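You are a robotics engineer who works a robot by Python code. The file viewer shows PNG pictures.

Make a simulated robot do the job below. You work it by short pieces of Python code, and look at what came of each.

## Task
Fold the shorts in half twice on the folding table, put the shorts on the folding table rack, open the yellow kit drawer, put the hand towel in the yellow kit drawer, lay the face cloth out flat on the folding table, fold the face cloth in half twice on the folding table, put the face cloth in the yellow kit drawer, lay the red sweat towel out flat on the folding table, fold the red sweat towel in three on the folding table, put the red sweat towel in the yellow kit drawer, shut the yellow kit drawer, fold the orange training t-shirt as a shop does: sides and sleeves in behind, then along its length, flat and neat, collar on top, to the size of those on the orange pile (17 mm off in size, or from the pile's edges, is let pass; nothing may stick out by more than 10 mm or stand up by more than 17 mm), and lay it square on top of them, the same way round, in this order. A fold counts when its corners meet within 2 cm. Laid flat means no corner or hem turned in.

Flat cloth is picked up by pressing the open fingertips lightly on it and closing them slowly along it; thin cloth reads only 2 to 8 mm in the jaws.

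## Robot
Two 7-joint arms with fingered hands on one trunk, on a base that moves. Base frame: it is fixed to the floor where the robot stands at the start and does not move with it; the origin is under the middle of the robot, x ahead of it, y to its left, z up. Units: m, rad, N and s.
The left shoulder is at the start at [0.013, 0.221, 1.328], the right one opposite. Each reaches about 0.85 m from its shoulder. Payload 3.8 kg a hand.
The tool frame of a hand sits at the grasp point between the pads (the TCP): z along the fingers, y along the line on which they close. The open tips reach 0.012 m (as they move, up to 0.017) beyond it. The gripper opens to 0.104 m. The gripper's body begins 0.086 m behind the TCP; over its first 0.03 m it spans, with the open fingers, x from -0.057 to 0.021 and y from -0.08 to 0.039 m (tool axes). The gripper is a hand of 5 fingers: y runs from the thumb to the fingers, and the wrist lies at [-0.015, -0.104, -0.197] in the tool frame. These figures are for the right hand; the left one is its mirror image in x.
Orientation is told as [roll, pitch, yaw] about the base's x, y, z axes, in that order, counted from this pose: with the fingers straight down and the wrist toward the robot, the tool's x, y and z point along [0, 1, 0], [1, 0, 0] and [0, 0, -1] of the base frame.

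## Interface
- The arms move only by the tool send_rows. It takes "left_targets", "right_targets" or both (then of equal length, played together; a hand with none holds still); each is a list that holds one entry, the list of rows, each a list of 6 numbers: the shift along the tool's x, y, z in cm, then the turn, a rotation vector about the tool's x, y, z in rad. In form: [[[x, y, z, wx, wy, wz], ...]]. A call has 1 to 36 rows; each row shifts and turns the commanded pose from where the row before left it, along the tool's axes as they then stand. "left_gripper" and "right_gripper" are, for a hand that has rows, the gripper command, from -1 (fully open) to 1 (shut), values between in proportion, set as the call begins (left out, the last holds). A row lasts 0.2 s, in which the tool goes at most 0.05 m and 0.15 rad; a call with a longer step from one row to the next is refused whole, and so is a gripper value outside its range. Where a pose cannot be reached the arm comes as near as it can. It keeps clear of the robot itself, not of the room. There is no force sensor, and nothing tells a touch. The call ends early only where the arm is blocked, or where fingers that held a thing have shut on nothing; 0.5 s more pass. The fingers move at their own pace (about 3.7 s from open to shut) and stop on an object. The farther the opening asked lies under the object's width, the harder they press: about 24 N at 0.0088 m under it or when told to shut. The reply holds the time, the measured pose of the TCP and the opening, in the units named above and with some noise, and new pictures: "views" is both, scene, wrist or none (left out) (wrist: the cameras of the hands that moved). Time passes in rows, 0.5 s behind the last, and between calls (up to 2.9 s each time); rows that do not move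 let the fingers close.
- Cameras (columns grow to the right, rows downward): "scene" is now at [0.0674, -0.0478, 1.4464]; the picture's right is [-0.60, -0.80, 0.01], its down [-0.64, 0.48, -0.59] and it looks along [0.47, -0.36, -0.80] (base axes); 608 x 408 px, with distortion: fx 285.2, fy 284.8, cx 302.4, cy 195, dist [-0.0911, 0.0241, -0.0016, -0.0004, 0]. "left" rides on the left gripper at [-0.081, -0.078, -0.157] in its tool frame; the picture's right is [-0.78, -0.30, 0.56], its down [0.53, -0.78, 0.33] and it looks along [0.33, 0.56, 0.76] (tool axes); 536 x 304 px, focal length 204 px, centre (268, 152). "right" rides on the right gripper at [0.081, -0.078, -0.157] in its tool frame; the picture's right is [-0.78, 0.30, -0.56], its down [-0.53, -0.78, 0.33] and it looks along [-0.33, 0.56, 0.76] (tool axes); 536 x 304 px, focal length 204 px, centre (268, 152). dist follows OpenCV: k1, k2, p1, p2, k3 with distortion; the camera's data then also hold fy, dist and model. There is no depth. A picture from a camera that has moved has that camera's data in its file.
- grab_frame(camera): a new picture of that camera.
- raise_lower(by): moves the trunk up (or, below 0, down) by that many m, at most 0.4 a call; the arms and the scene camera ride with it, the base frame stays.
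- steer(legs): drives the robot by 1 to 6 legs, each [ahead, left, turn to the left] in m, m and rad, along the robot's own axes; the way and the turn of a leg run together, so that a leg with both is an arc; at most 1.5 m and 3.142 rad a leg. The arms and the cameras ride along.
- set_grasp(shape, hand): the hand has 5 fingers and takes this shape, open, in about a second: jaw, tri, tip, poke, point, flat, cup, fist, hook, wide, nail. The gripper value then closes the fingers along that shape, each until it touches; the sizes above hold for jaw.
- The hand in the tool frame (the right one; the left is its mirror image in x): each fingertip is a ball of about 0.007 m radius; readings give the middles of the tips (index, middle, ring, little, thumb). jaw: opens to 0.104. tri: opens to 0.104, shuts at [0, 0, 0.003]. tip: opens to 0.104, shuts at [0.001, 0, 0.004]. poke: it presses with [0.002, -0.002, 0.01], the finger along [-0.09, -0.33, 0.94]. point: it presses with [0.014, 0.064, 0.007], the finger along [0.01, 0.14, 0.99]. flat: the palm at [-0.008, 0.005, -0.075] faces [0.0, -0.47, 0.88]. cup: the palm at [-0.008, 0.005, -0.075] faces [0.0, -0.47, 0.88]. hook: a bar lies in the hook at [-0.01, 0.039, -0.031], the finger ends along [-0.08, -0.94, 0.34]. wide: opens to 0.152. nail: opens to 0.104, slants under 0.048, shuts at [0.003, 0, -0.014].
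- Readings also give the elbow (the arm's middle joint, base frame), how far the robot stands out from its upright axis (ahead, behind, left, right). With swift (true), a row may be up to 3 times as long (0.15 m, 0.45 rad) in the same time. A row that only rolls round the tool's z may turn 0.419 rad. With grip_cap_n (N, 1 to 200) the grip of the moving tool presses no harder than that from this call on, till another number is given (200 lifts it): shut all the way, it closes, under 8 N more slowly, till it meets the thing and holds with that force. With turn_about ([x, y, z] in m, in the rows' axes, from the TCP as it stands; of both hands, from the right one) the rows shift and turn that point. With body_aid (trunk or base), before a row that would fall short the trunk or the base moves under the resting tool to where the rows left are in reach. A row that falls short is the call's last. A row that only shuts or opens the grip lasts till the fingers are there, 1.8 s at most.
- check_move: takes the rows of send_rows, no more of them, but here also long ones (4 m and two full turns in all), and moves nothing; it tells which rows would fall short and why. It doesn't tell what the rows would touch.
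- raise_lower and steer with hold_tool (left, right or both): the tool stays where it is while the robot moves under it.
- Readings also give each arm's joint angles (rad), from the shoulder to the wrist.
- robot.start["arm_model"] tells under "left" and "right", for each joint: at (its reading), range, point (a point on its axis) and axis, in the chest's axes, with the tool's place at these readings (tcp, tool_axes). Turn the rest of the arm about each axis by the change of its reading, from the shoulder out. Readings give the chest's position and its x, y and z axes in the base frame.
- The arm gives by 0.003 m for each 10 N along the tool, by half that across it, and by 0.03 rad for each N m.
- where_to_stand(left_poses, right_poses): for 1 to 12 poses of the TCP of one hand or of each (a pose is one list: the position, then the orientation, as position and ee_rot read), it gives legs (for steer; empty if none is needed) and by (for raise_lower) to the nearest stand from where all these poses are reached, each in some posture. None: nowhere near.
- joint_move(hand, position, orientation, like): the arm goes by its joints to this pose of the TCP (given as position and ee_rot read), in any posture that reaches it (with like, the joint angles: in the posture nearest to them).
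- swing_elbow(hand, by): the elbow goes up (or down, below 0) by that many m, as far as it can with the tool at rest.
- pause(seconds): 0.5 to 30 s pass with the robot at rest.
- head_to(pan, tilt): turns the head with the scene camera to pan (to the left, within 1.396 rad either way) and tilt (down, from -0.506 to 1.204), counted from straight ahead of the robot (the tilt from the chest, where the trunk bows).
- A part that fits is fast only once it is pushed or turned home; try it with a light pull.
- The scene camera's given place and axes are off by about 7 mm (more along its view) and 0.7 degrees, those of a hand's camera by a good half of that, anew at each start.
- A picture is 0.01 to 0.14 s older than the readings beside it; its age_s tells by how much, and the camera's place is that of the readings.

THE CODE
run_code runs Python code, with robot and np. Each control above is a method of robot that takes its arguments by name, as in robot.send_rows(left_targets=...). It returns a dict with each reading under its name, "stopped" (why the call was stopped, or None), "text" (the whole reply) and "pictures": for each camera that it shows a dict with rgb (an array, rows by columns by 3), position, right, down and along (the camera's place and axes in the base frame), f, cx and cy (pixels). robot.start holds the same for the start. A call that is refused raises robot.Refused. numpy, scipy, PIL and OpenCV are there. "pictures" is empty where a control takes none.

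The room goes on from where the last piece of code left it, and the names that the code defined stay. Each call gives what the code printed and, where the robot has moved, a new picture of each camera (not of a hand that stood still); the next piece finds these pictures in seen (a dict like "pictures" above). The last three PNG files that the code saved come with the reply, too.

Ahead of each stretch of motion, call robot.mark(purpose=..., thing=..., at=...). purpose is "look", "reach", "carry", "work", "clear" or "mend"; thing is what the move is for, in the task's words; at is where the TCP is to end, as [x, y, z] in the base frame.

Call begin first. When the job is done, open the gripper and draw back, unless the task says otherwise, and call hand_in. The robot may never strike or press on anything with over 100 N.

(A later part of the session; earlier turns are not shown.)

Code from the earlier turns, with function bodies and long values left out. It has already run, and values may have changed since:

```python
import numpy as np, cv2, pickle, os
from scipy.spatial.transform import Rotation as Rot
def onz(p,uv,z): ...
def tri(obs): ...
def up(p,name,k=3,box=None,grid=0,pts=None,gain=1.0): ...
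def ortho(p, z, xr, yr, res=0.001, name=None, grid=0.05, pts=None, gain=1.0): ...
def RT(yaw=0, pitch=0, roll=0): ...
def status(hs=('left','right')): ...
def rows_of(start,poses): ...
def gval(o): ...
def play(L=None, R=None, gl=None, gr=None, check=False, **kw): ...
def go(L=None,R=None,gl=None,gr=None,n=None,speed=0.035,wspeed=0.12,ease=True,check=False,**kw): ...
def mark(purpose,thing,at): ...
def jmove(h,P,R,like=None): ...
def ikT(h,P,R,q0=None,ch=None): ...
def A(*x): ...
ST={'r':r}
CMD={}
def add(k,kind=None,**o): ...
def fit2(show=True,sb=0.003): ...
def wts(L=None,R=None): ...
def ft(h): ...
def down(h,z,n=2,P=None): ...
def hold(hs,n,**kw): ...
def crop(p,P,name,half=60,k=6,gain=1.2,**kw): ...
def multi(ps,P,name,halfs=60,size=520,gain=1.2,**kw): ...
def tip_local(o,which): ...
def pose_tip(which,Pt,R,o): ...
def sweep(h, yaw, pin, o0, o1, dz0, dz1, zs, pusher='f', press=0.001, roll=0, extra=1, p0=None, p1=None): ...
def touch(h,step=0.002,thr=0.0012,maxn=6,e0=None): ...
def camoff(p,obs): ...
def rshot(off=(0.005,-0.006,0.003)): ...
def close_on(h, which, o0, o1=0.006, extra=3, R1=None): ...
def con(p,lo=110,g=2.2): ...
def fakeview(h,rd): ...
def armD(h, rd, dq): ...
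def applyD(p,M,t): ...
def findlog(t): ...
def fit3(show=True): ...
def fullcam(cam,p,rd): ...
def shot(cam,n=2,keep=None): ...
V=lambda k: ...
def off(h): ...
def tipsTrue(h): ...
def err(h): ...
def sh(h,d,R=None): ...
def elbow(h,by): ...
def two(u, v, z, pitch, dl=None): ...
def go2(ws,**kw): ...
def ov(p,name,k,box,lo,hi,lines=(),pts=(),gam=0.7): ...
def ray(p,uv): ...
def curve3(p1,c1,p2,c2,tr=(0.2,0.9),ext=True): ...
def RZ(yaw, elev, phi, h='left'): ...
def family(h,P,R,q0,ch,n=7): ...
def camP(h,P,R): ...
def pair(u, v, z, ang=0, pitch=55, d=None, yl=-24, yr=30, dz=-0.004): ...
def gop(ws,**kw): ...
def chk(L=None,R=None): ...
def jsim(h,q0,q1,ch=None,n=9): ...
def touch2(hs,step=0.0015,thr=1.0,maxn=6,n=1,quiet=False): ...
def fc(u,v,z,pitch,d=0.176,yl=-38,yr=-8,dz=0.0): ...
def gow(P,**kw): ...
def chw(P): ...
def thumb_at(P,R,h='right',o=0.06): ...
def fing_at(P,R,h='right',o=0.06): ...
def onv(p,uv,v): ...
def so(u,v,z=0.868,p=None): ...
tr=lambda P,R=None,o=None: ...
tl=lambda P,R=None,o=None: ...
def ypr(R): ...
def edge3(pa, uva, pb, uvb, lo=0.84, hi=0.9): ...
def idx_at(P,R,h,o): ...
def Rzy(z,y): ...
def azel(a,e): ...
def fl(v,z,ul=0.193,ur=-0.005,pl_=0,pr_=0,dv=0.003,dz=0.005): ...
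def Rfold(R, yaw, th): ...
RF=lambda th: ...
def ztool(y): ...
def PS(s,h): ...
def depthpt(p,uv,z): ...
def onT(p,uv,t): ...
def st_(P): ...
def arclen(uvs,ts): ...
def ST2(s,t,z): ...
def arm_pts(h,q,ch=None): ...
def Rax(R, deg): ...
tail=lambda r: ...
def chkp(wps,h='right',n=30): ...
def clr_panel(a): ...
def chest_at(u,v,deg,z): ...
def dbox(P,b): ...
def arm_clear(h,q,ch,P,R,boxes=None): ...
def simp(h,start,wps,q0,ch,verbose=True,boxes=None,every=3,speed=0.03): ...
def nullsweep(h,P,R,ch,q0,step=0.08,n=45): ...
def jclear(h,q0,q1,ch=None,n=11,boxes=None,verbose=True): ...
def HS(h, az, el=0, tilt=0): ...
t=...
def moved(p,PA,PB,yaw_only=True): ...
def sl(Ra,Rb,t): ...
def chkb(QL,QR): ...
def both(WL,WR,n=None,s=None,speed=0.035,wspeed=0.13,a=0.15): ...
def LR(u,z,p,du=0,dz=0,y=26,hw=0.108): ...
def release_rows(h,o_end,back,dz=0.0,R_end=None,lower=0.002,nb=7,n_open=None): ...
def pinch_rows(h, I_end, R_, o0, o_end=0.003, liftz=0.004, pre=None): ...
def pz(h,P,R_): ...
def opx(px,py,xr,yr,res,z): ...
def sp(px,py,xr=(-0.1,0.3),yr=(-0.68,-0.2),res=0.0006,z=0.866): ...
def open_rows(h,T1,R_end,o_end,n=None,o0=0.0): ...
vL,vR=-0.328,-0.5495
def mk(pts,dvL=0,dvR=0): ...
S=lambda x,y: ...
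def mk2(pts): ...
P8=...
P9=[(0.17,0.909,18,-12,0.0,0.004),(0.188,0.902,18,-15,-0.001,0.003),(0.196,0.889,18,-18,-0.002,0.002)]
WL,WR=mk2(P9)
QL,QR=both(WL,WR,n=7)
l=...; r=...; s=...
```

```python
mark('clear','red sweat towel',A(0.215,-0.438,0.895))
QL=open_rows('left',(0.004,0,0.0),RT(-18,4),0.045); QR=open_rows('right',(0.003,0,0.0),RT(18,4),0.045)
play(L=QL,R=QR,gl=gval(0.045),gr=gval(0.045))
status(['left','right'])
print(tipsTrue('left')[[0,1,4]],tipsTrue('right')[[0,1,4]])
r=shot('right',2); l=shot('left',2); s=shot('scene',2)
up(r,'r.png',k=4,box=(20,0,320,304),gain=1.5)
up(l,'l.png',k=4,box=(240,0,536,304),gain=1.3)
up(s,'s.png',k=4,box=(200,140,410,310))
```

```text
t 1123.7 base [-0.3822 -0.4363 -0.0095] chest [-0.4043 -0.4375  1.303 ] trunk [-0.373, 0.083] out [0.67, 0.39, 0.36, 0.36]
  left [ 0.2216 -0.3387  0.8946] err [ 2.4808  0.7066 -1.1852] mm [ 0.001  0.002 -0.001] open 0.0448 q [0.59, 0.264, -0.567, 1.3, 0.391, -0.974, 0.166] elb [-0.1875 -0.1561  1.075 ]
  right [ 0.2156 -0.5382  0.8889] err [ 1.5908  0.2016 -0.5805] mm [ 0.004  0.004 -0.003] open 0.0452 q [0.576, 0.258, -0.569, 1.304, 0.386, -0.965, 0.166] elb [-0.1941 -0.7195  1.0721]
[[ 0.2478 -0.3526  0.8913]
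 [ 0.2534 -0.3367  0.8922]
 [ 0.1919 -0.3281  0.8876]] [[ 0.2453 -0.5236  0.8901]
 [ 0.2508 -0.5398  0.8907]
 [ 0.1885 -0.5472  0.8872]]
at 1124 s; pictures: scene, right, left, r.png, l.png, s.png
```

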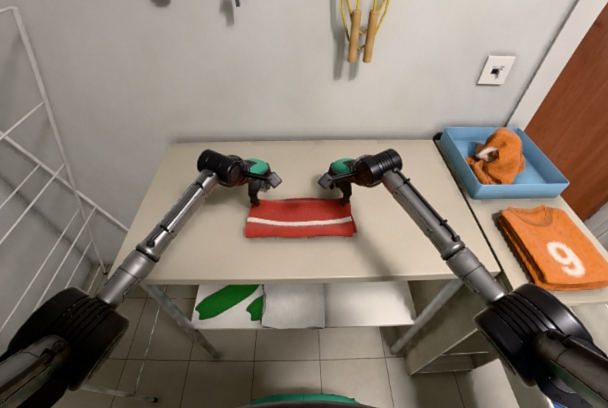

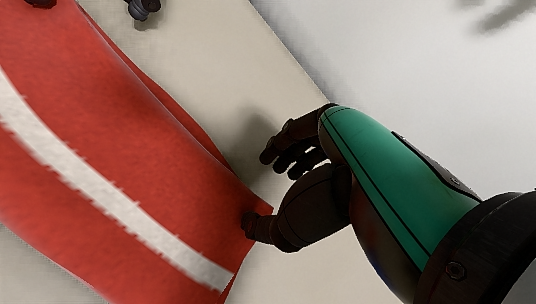

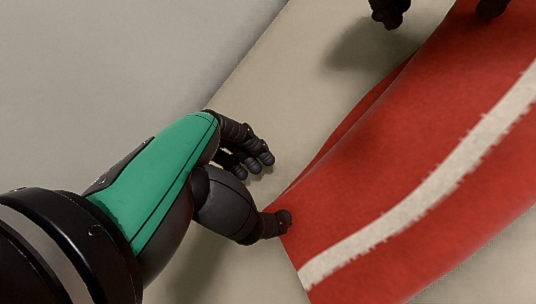

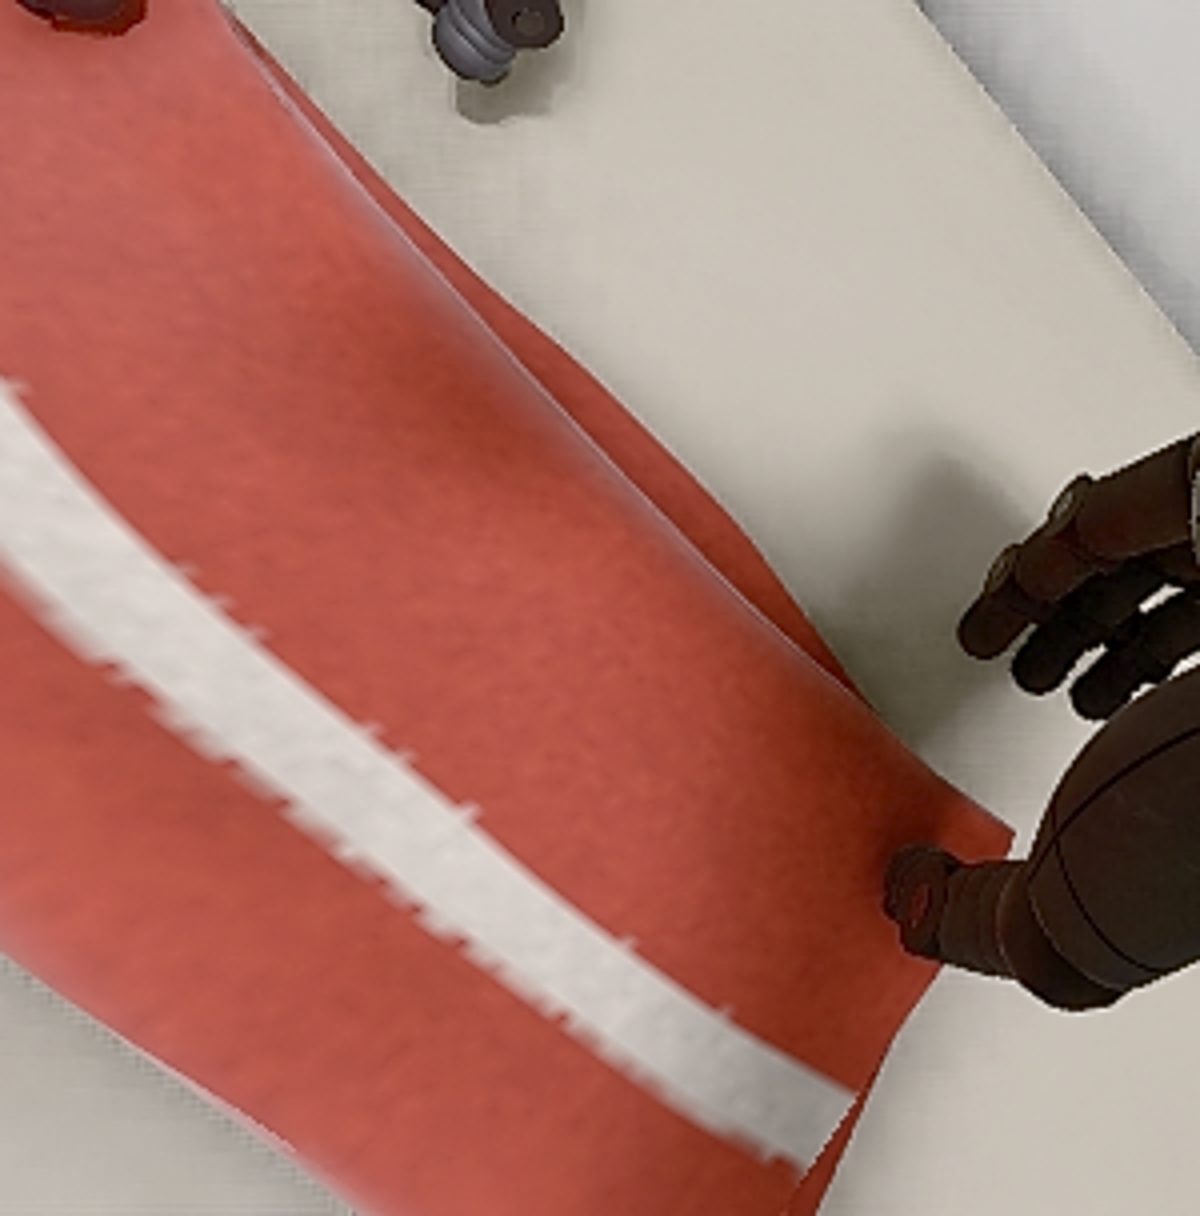

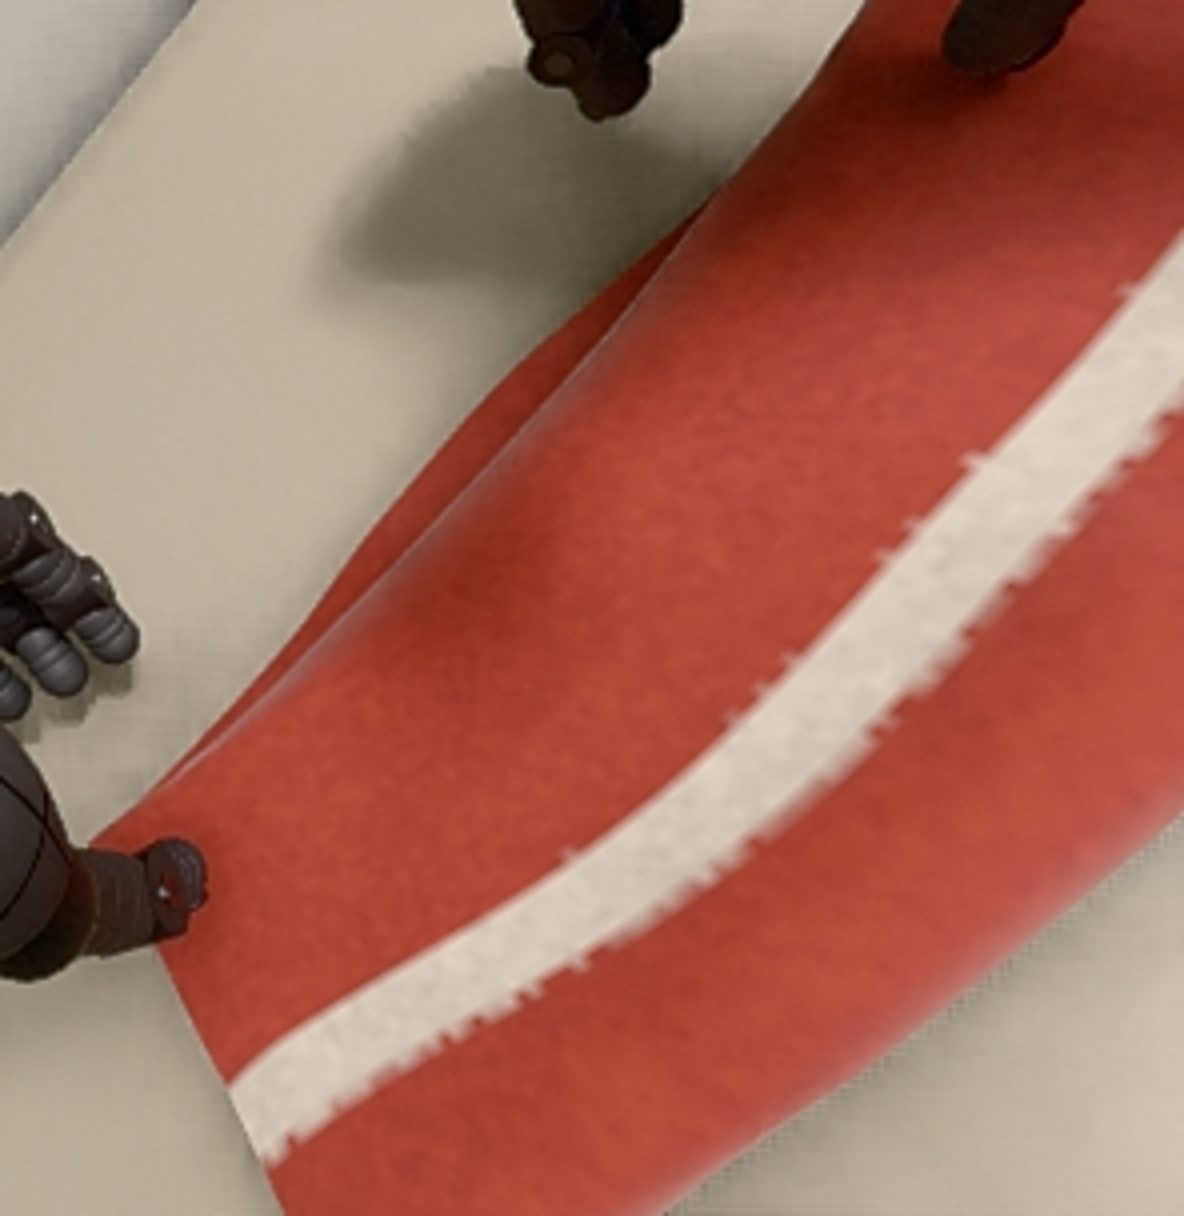

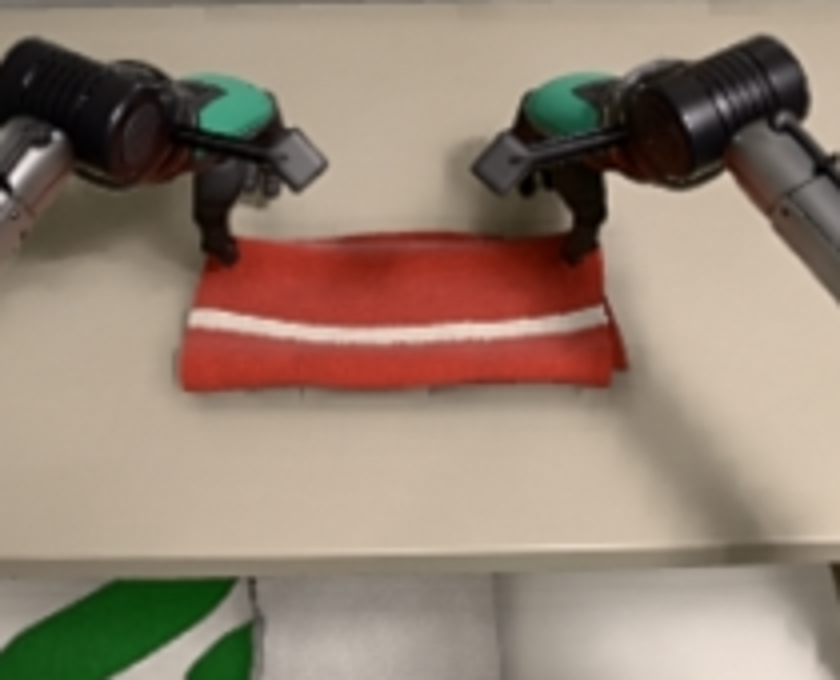

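```python
o3=0.06
WL=[(CMD['left'][0]+A(0,0,0.03),RT(-18,8)),pz('left',(0.10,-0.27,0.98),RT(-15,30)),pz('left',(-0.04,-0.20,1.0),RT(-12,55))]
WR=[(CMD['right'][0]+A(0,0,0.028),RT(20,5)),pz('right',(0.19,-0.525,0.945),RT(45,5)),pz('right',(0.163,-0.505,0.935),RT(76,3))]
QL,QR=both(WL,WR,n=14)
if chkb(QL,QR):
    mark('clear','red sweat towel',A(0.163,-0.505,0.935))
    play(L=QL,R=QR,gl=gval(0.05),gr=gval(o3))
    status(['left','right'])
    print(tipsTrue('right'))
    r=shot('right',2); l=shot('left',2); s=shot('scene',2,keep='red3')
    up(r,'r.png',k=2,gain=1.4)
    up(l,'l.png',k=2,gain=1.2)
    ortho(s,0.874,(0.0,0.3),(-0.65,-0.25),0.0004,'o.png',0.05)
```

```text
left max step 3.56 0.079
right max step 1.91 0.097
['every row is in reach']
t 1127.4 base [-0.3822 -0.4363 -0.0095] chest [-0.4045 -0.4375  1.303 ] trunk [-0.373, 0.083] out [0.61, 0.39, 0.39, 0.37]
  left [-0.0359 -0.2001  1.0017] err [3.5834 0.805  0.1666] mm [ 0.001 -0.002  0.001] open 0.0484 q [-0.916, 0.346, 0.171, 2.311, -0.052, 0.241, 0.391] elb [-0.5654 -0.1125  1.117 ]
  right [ 0.1623 -0.5051  0.9314] err [ 2.1122 -0.4006 -0.0225] mm [ 0.001  0.004 -0.003] open 0.0576 q [0.757, 0.321, -0.632, 1.192, 1.194, -1.264, -0.965] elb [-0.1593 -0.7354  1.109 ]
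[[ 0.1679 -0.4688  0.932 ]
 [ 0.1842 -0.4726  0.9321]
 [ 0.2001 -0.4761  0.9362]
 [ 0.2164 -0.4787  0.9485]
 [ 0.1555 -0.5432  0.9295]]
at 1127 s; pictures: scene, right, left, r.png, l.png, o.png
```

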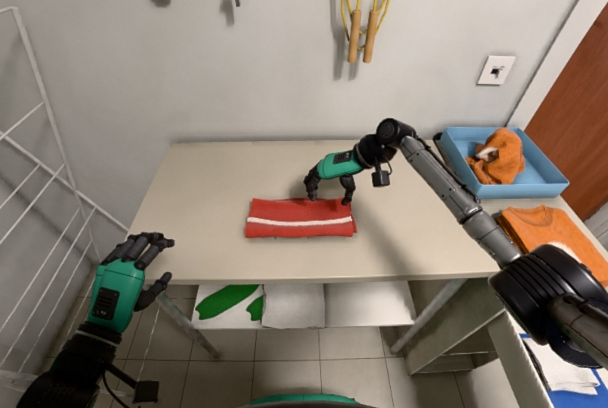

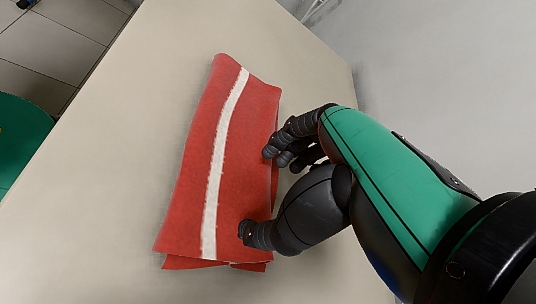

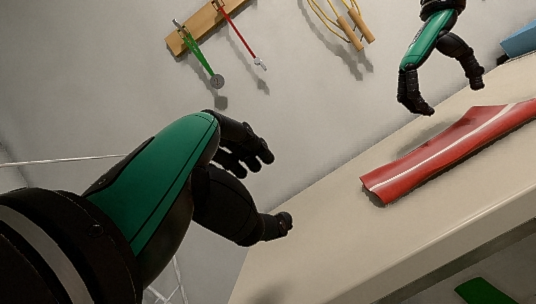

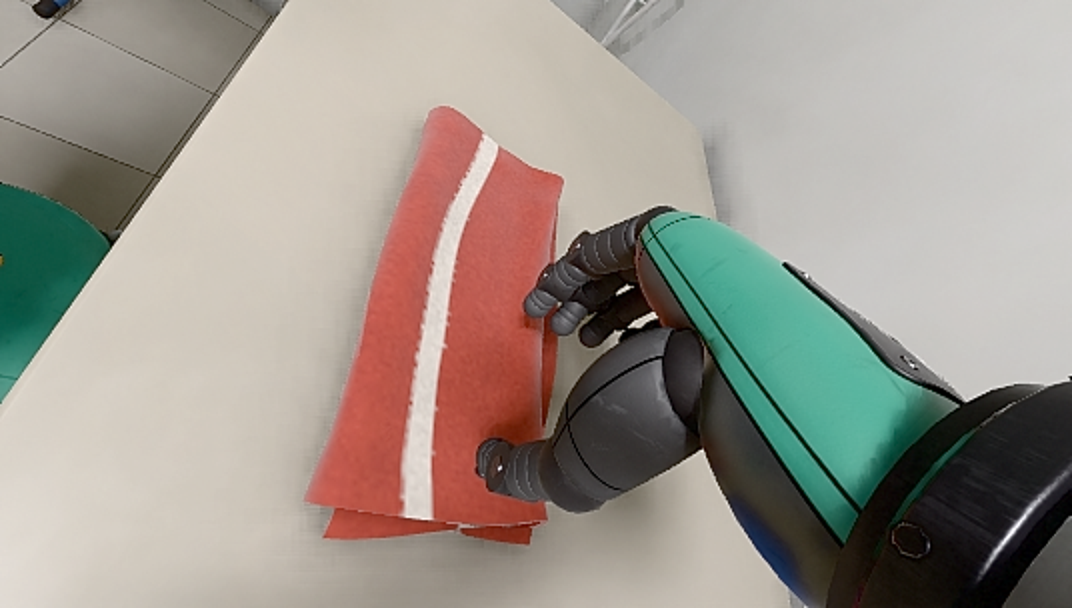

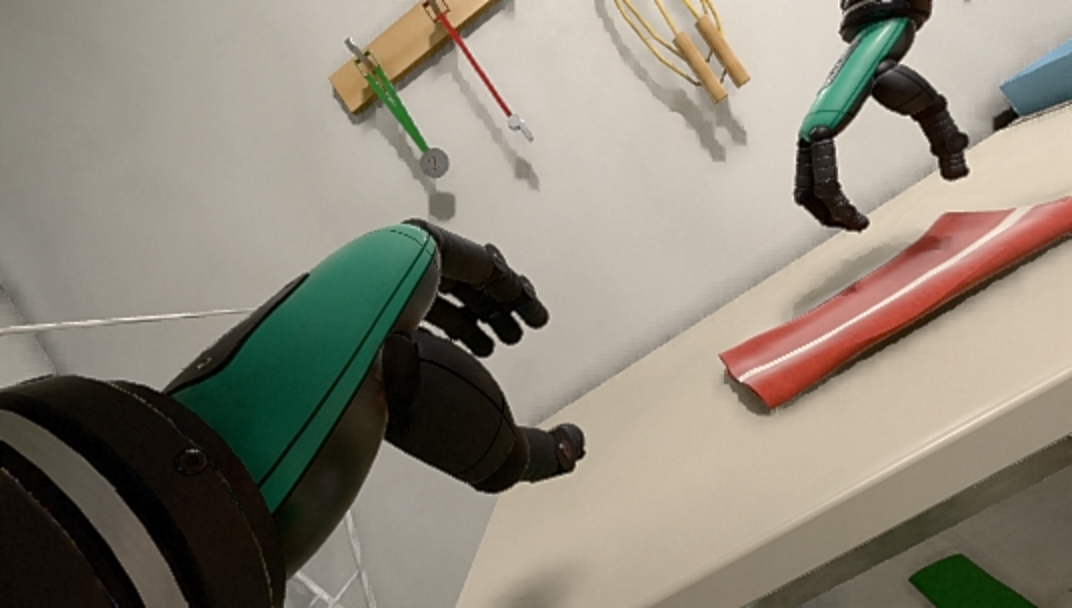

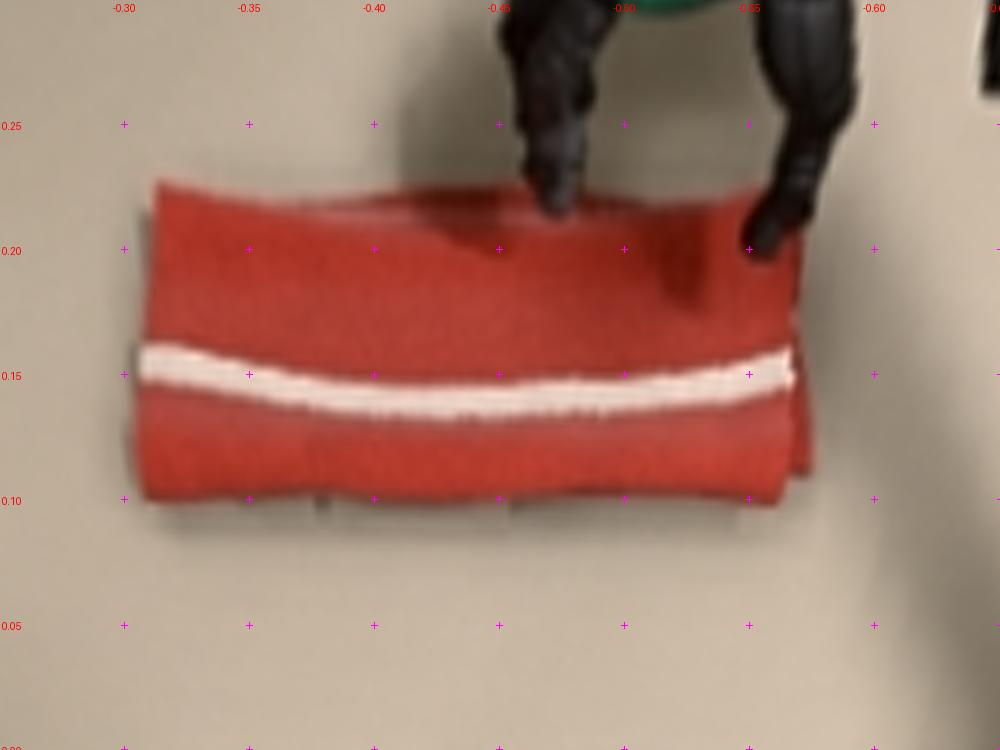

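```python
O=lambda x,y:sp(x,y,(0.0,0.3),(-0.65,-0.25),0.0004,0.874)
print('inner',tri([(r,(323/2,538/2)),(s,O(812,474))]))
print('fold',tri([(r,(305/2,500/2)),(s,O(778,506))]))
print('farR',onz(r,(530/2,544/2),0.863))
print('loopR',tri([(r,(547/2,521/2)),(l,(946/2,212/2))]))
print('loopL',tri([(r,(563/2,178/2)),(l,(719/2,356/2)),(s,O(157,182))]))
print('foldL',tri([(r,(436/2,107/2)),(l,(771/2,408/2)),(s,O(143,499))]))
print('stripeR',tri([(r,(418/2,519/2)),(s,O(793,368))]),'stripeL',tri([(r,(490/2,140/2)),(s,O(140,362))]))
up(r,'r.png',k=7,box=(140,220,290,290),gain=1.5)
up(l,'l.png',k=9,box=(345,150,425,220),gain=1.3)
```

```text
inner (array([ 0.1129, -0.5753,  0.8707]), [array([-0.3,  0.4]), array([-0.1, -0. ])])
fold (array([ 0.1022, -0.5622,  0.8676]), [array([-0.4,  0.5]), array([-0.2, -0.1])])
farR [ 0.2223 -0.5727  0.863 ]
loopR (array([ 0.2168, -0.5619,  0.8838]), [array([-0.8,  0.7]), array([-0.8,  0. ])])
loopL (array([ 0.2167, -0.3129,  0.8831]), [array([-0.5,  1.6]), array([-0.7, -1.3]), array([-0.8,  0.6])])
foldL (array([ 0.1052, -0.3034,  0.867 ]), [array([-2.9,  2.8]), array([-2.8, -2.3]), array([-0.9,  0. ])])
stripeR (array([ 0.1483, -0.5656,  0.88  ]), [array([-0.3,  0.3]), array([-0.1, -0.1])]) stripeL (array([ 0.1515, -0.3072,  0.8774]), [array([ 0.5, -0.1]), array([0.1, 0.3])])
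at 1127 s; pictures: r.png, l.png
```

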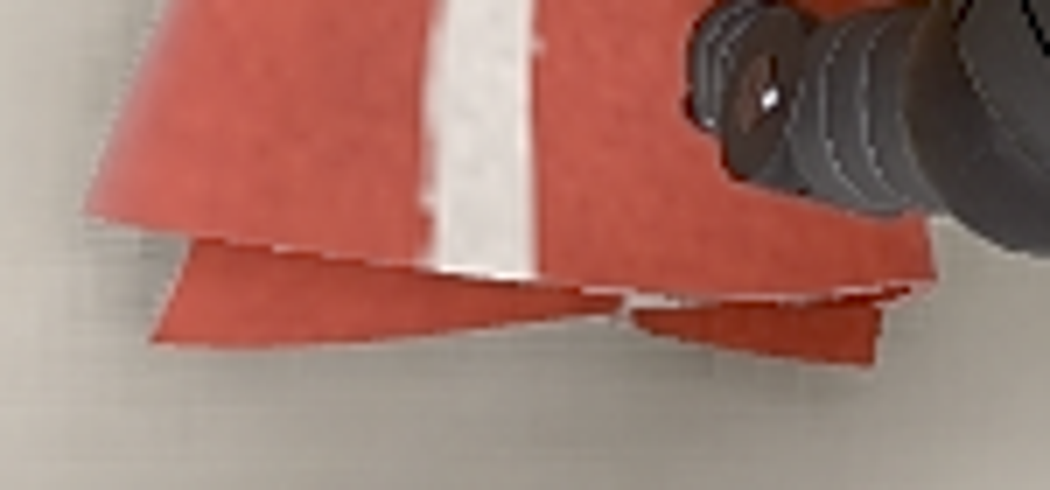

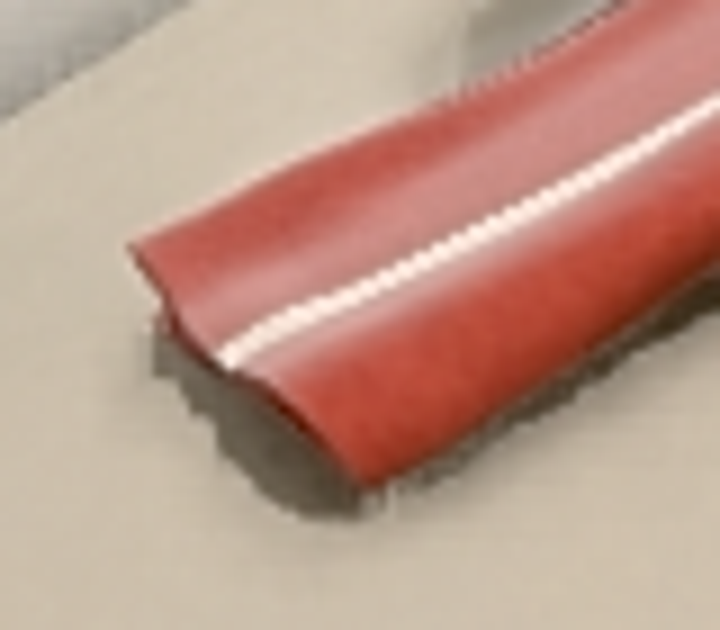

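```python
oR=0.0576; oL=0.0484
RpR=RT(80,0); RpL=RT(-80,0)
WR=[thumb_at(A(0.195,-0.551,0.918),RT(79,1),'right',oR),thumb_at(A(0.206,-0.554,0.895),RpR,'right',oR),thumb_at(A(0.208,-0.555,0.8805),RpR,'right',oR)]
WL=[pz('left',(0.15,-0.30,0.965),RT(-50,20)),thumb_at(A(0.205,-0.325,0.905),RpL,'left',oL),thumb_at(A(0.208,-0.322,0.8805),RpL,'left',oL)]
QL,QR=both(WL,WR,n=16,s=np.array([0,0.55,0.86,1.0]))
if chkb(QL,QR):
    mark('work','red sweat towel',A(0.21,-0.44,0.878))
    play(L=QL,R=QR)
    print(err('left'),err('right'))
    touch2(['left','right'],step=0.002,thr=0.9,maxn=3)
    print(tipsTrue('left'),tipsTrue('right'))
    r=shot('right',2); l=shot('left',2); s=shot('scene',2)
    up(r,'r.png',k=4,box=(60,60,360,304),gain=1.4)
    up(l,'l.png',k=4,box=(190,60,490,304),gain=1.3)
    ortho(s,0.874,(0.0,0.3),(-0.65,-0.25),0.0004,'o.png',0.05)
```

```text
left max step 3.18 0.149
right max step 0.72 0.008
['every row is in reach']
[ 3.2  0.5 -0.2] [2.5 1.  0.5]
[('l', np.float64(0.8822), np.float64(-0.3)), ('r', np.float64(0.8783), np.float64(-0.1))]
[('l', np.float64(0.8802), np.float64(-0.2)), ('r', np.float64(0.8763), np.float64(0.2))]
[('l', np.float64(0.8782), np.float64(0.9)), ('r', np.float64(0.8743), np.float64(1.2))]
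[[ 0.2173 -0.3847  0.8735]
 [ 0.2323 -0.3812  0.8733]
 [ 0.2495 -0.3788  0.8774]
 [ 0.2645 -0.3788  0.8896]
 [ 0.2108 -0.3187  0.8743]] [[ 0.2158 -0.4931  0.8757]
 [ 0.2334 -0.4954  0.8756]
 [ 0.2479 -0.5047  0.8791]
 [ 0.2638 -0.5036  0.891 ]
 [ 0.2124 -0.5505  0.8768]]
at 1134 s; pictures: scene, right, left, r.png, l.png, o.png
```

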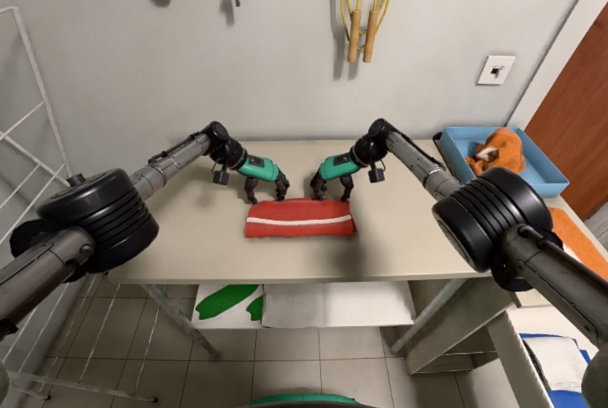

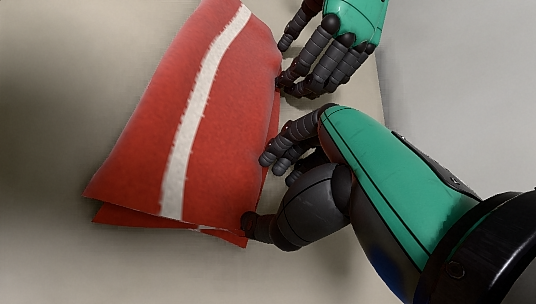

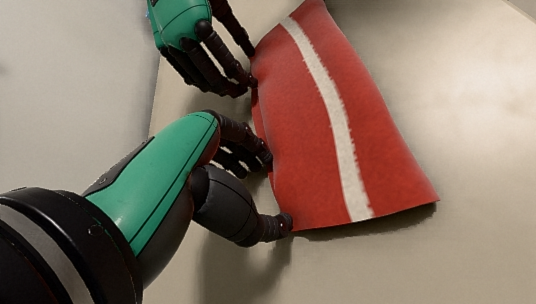

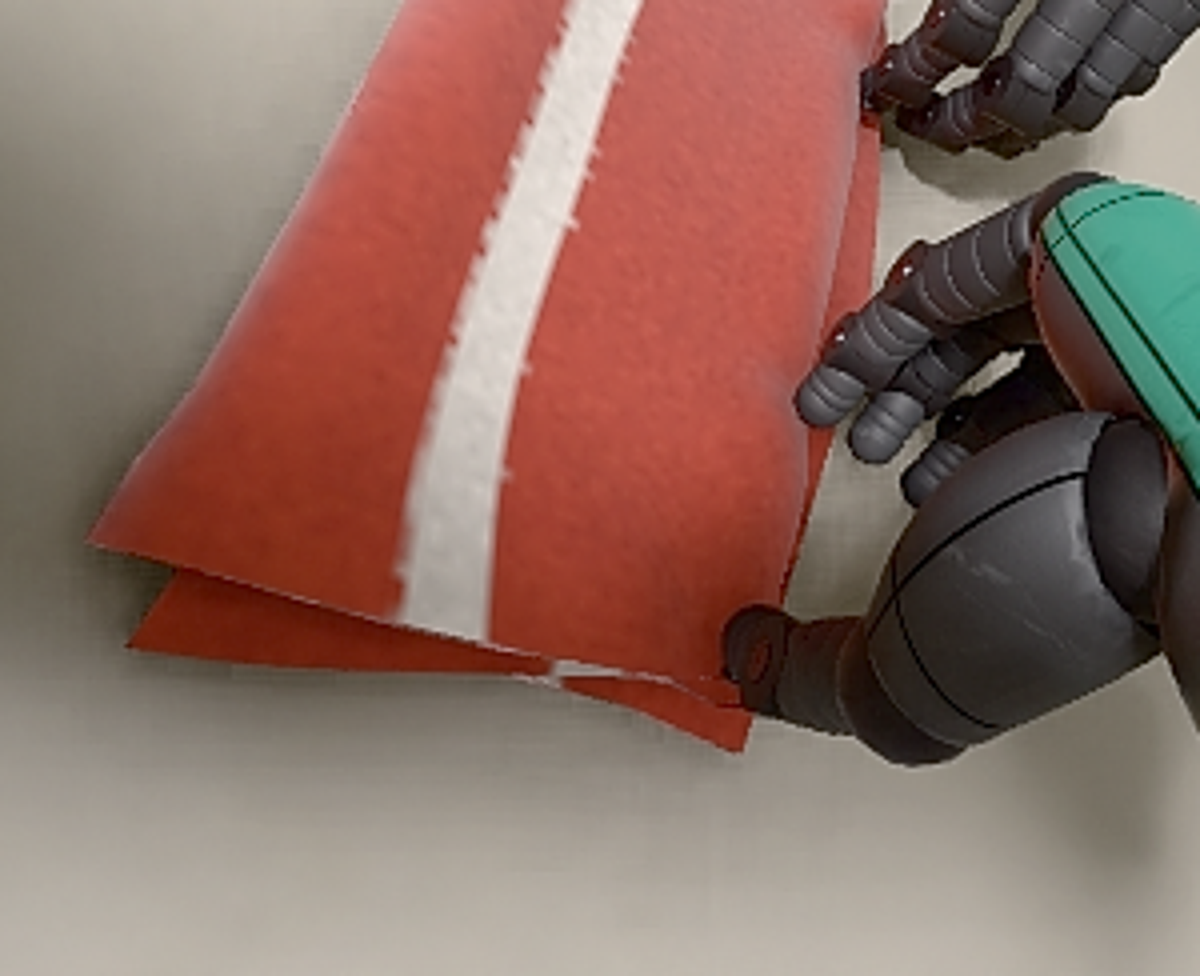

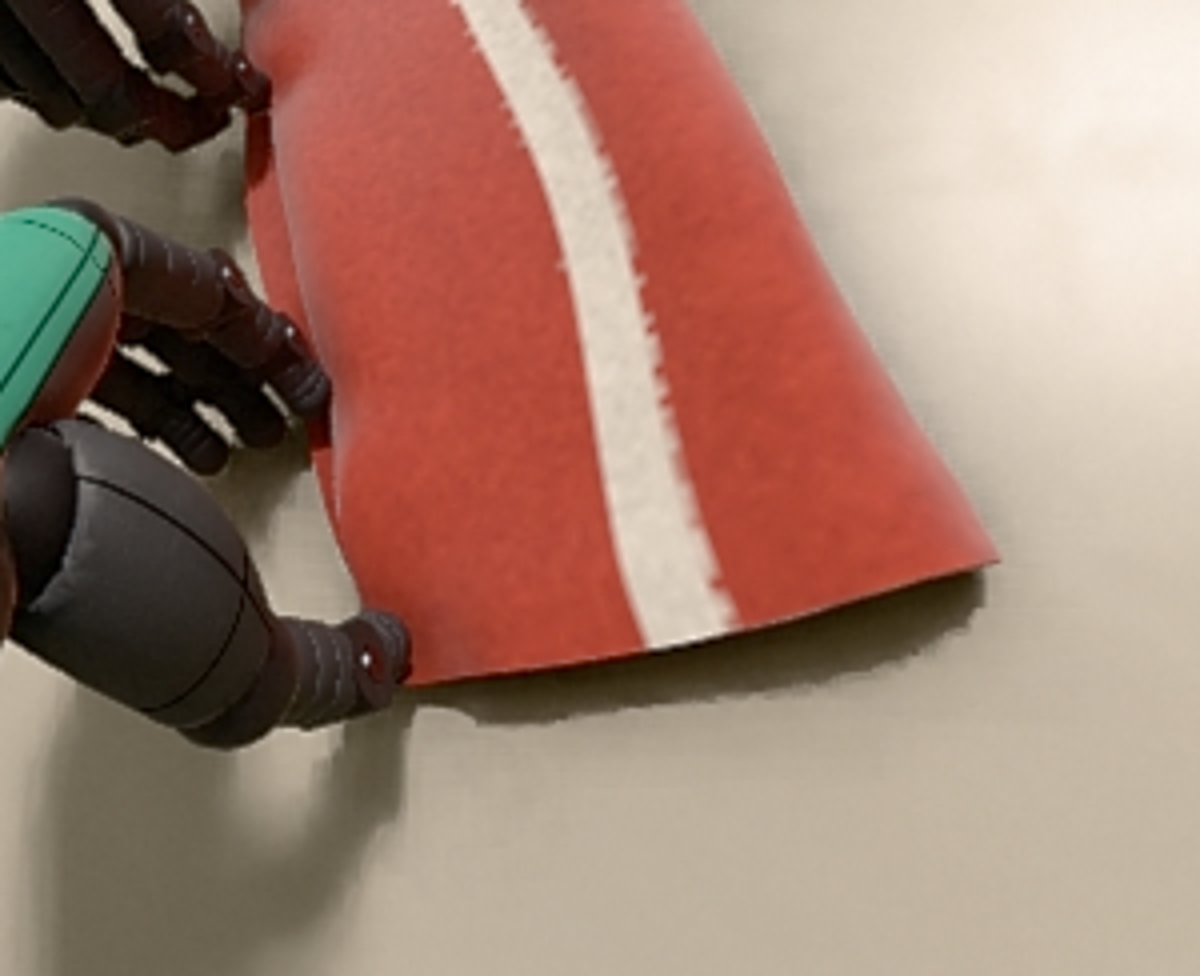

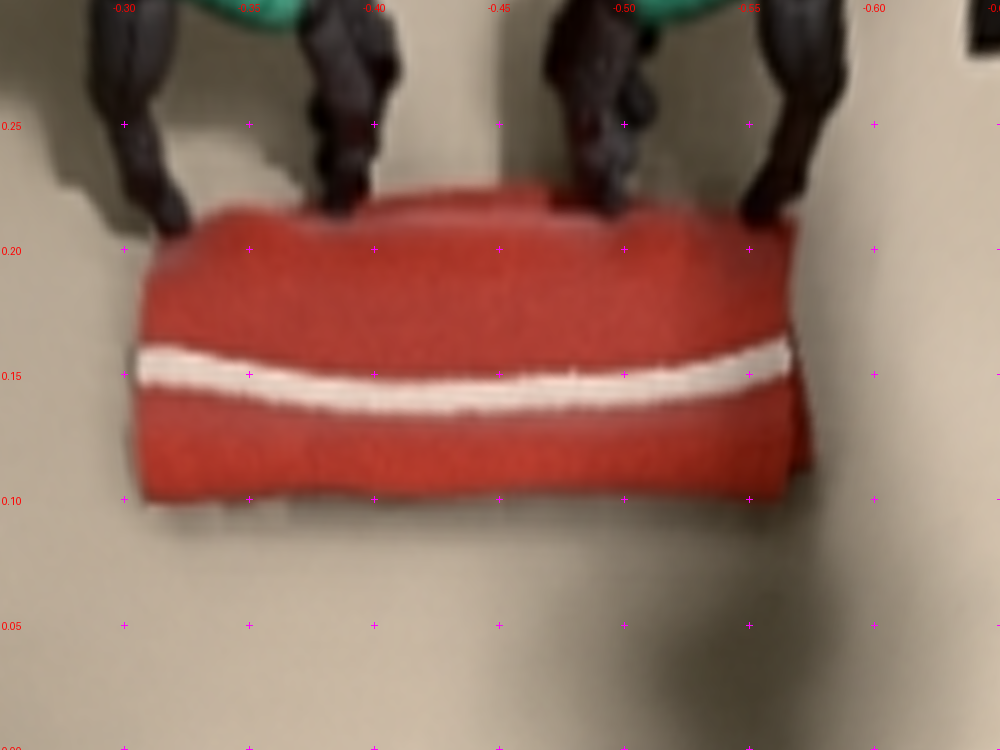

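```python
status(['left','right'])
WL=[(CMD['left'][0]+A(0,0,0.03),RT(-78,2)),pz('left',(0.13,-0.28,0.975),RT(-42,25)),pz('left',(-0.04,-0.20,1.0),RT(-12,55))]
WR=[(CMD['right'][0]+A(0,0,0.025),RpR),pz('right',(0.178,-0.511,0.918),RT(80,0)),pz('right',(0.155,-0.507,0.915),RT(80,0))]
QL,QR=both(WL,WR,n=16)
if chkb(QL,QR):
    mark('clear','red sweat towel',A(0.155,-0.507,0.915))
    play(L=QL,R=QR)
    status(['left','right'])
    r=shot('right',2); l=shot('left',2); s=shot('scene',2,keep='red3b')
    up(r,'r.png',k=4,box=(60,20,360,304),gain=1.4)
    up(l,'l.png',k=6,box=(340,80,536,230),gain=1.3)
    ortho(s,0.874,(0.0,0.3),(-0.65,-0.25),0.0004,'o.png',0.05)
```

```text
t 1134.2 base [-0.3822 -0.4363 -0.0095] chest [-0.4052 -0.4376  1.3025] trunk [-0.373, 0.083] out [0.66, 0.39, 0.34, 0.34]
  left [ 0.2169 -0.354   0.8791] err [ 2.6793 -1.0329  0.8946] mm [ 0.001  0.004 -0.001] open 0.0502 q [1.168, 0.108, -1.253, 0.305, 1.871, -1.098, -1.471] elb [-0.0919 -0.2142  1.1901]
  right [ 0.2137 -0.518   0.8755] err [ 1.8951 -0.0955  1.1881] mm [0.    0.002 0.002] open 0.041 q [1.091, 0.028, -0.634, 0.286, 1.251, -1.173, -1.482] elb [-0.0981 -0.6506  1.183 ]
left max step 3.32 0.117
right max step 1.72 0.0
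['every row is in reach']
t 1138.1 base [-0.3822 -0.4363 -0.0095] chest [-0.4047 -0.4373  1.3043] trunk [-0.373, 0.083] out [0.6, 0.39, 0.36, 0.37]
  left [-0.0364 -0.2013  1.0018] err [3.2112 0.6323 0.2497] mm [ 0.004 -0.001 -0.002] open 0.0498 q [-0.902, 0.269, 0.187, 2.311, -0.365, 0.255, 0.665] elb [-0.5689 -0.1332  1.111 ]
  right [ 0.1539 -0.5048  0.9114] err [2.4051 0.0957 0.0663] mm [ 0.     0.    -0.002] open 0.0602 q [0.771, 0.312, -0.689, 1.141, 1.199, -1.272, -1.031] elb [-0.1557 -0.7321  1.1119]
at 1138 s; pictures: scene, right, left, r.png, l.png, o.png
```

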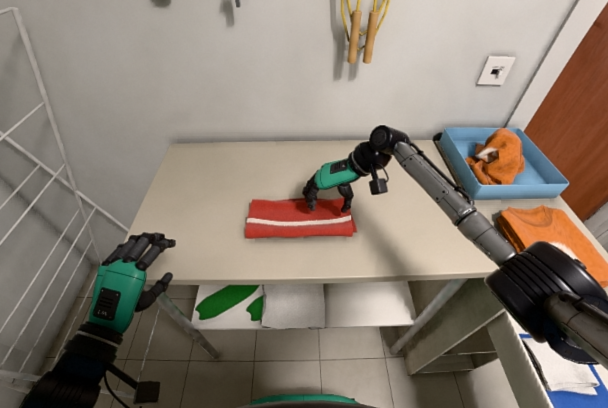

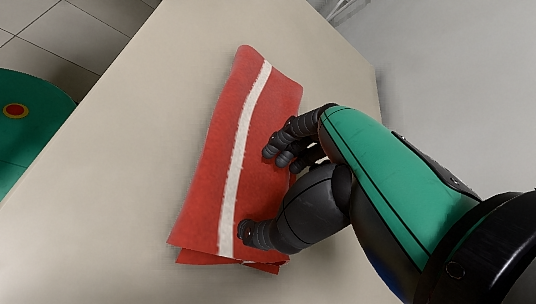

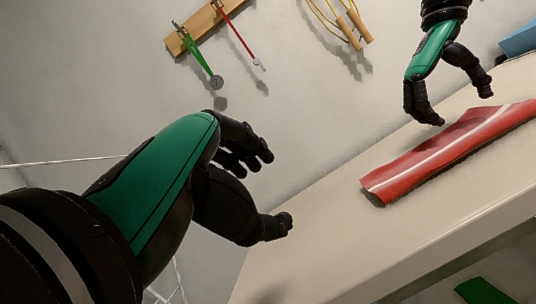

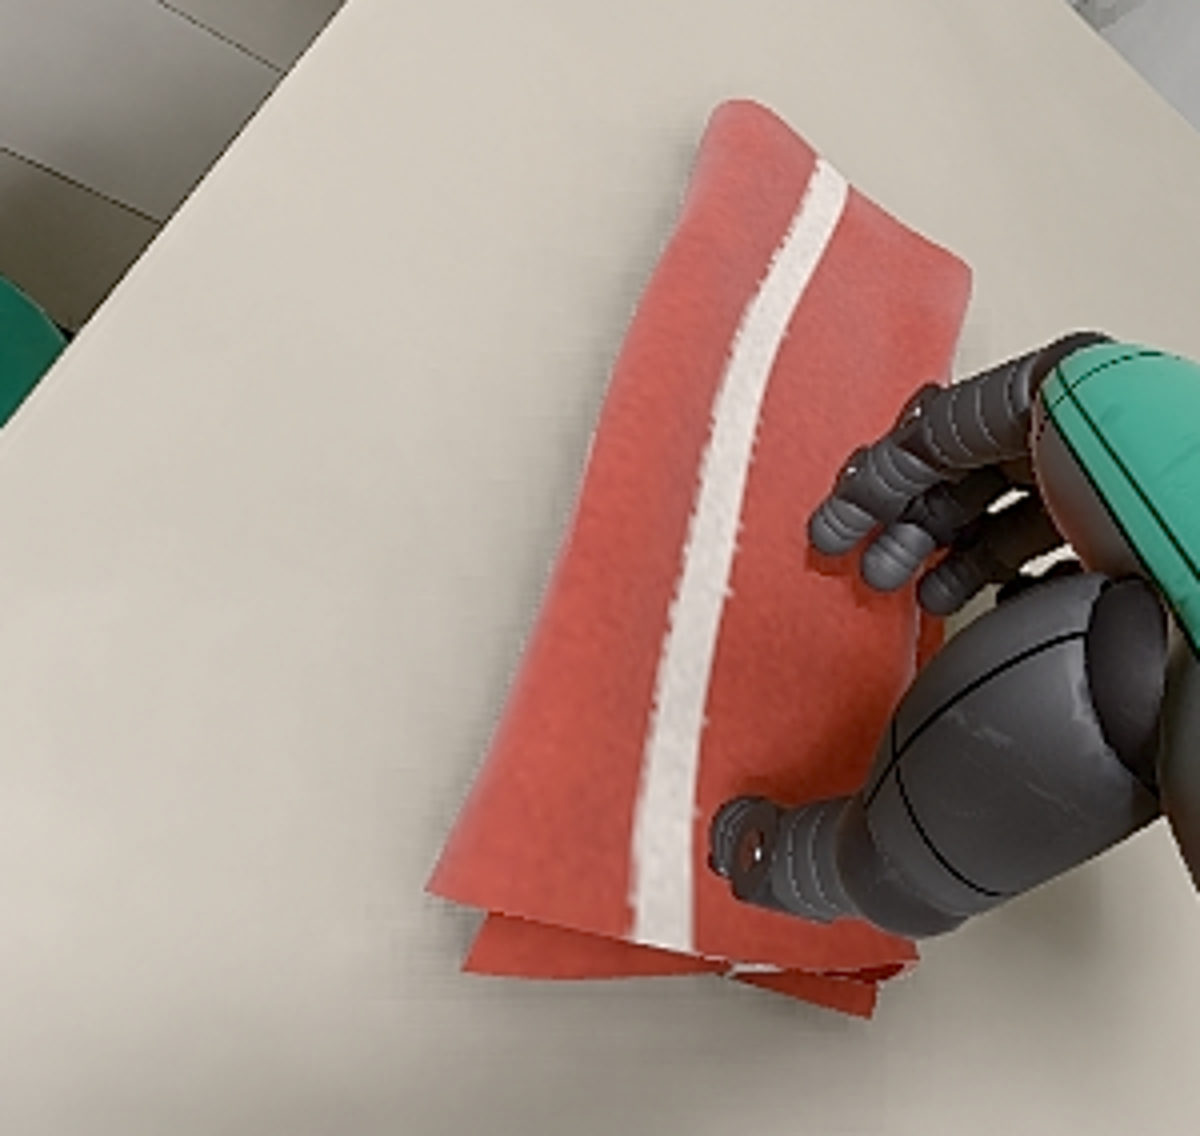

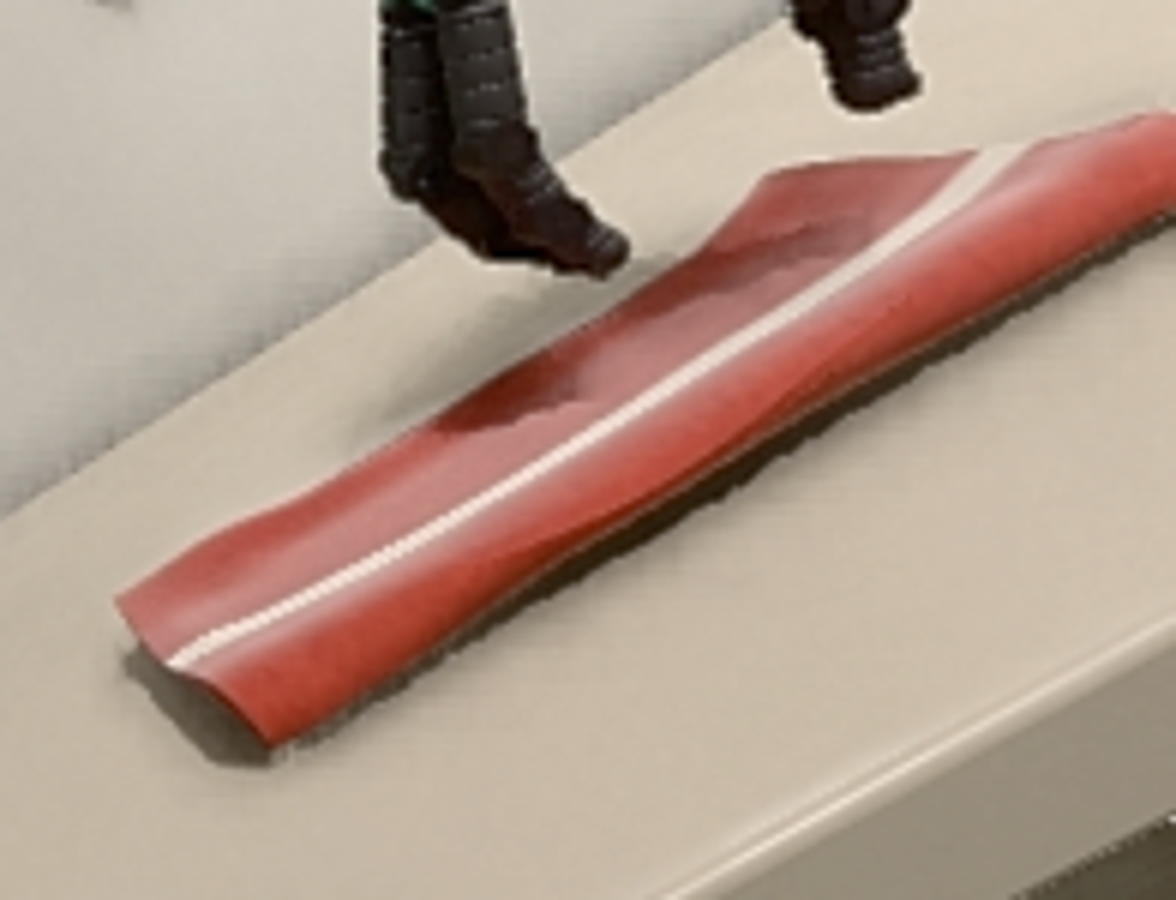

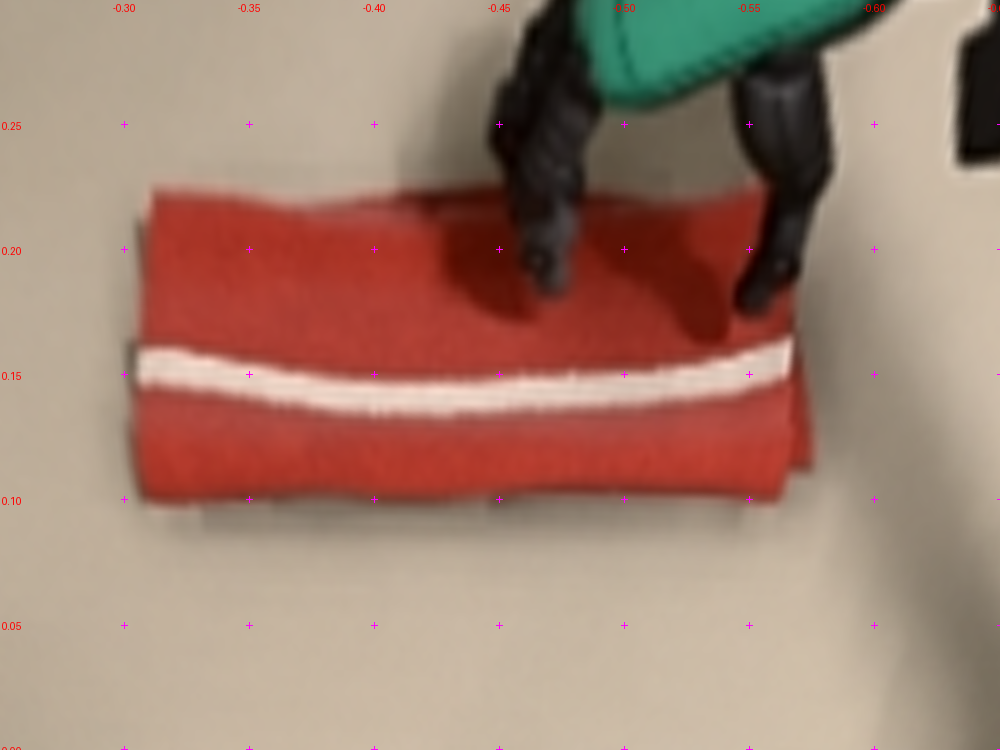

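```python
mark('reach','red sweat towel',A(0.158,-0.488,0.878))
go(R=[pz('right',(0.157,-0.491,0.90),RT(80,0)),pz('right',(0.157,-0.489,0.879),RT(80,0))],n=4)
print(err('right'))
touch2(['right'],step=0.0015,thr=0.6,maxn=3)
print(tipsTrue('right'), ST['r']['right']['opening'] if 'opening' in ST['r'].get('right',{}) else '')
P0,R0=CMD['right']
E0=A(0.162,-0.568,0); E1=A(-0.024,-0.60,0); ang=-80
rows=[]; n=20
for k in range(1,n+1):
    t=k/n; t=t*t*(3-2*t)
    Rz=Rot.from_euler('z',ang*t,degrees=True).as_matrix()
    E=E0+(E1-E0)*t
    d=P0+off('right')-E0
    rows.append((E+Rz@d-off('right'),Rz@R0))
print(rows[-1][0]); 
t=robot.check_move(right_targets=[rows_of(CMD['right'],rows).tolist()])['text']; print(t.split('\n')[0])
if 'every row' in t:
    mark('work','red sweat towel',rows[-1][0])
    play(R=rows)
    status(['right']); print(tipsTrue('right'))
    r=shot('right',2); l=shot('left',2); s=shot('scene',2)
    up(r,'r.png',k=2,gain=1.3)
    up(l,'l.png',k=2,gain=1.3)
    ortho(s,0.874,(-0.08,0.3),(-0.75,-0.35),0.0005,'o.png',0.05)
```

```text
[1.9 0.5 1.3]
[('r', np.float64(0.8749), np.float64(1.9))]
[('r', np.float64(0.8734), np.float64(2.9))]
[[ 0.1597 -0.4508  0.8752]
 [ 0.1762 -0.4532  0.8761]
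 [ 0.1919 -0.4572  0.8794]
 [ 0.2071 -0.4561  0.8911]
 [ 0.153  -0.5261  0.876 ]] 
Traceback (most recent call last):
  File "code434", line 13, in <module>
    d=P0+off('right')-E0
         ~~~^^^^^^^^^
  File "code55", line 17, in off
    rd=LOG[-1]; M,t=armD(h,rd,DQ[h]); p=np.array(rd[h+'_position']); return Rz(TH).T@(M@p+t-p)
                                                                            ~~^^^^
TypeError: 'numpy.ndarray' object is not callable
at 1140 s; pictures: scene, right
```

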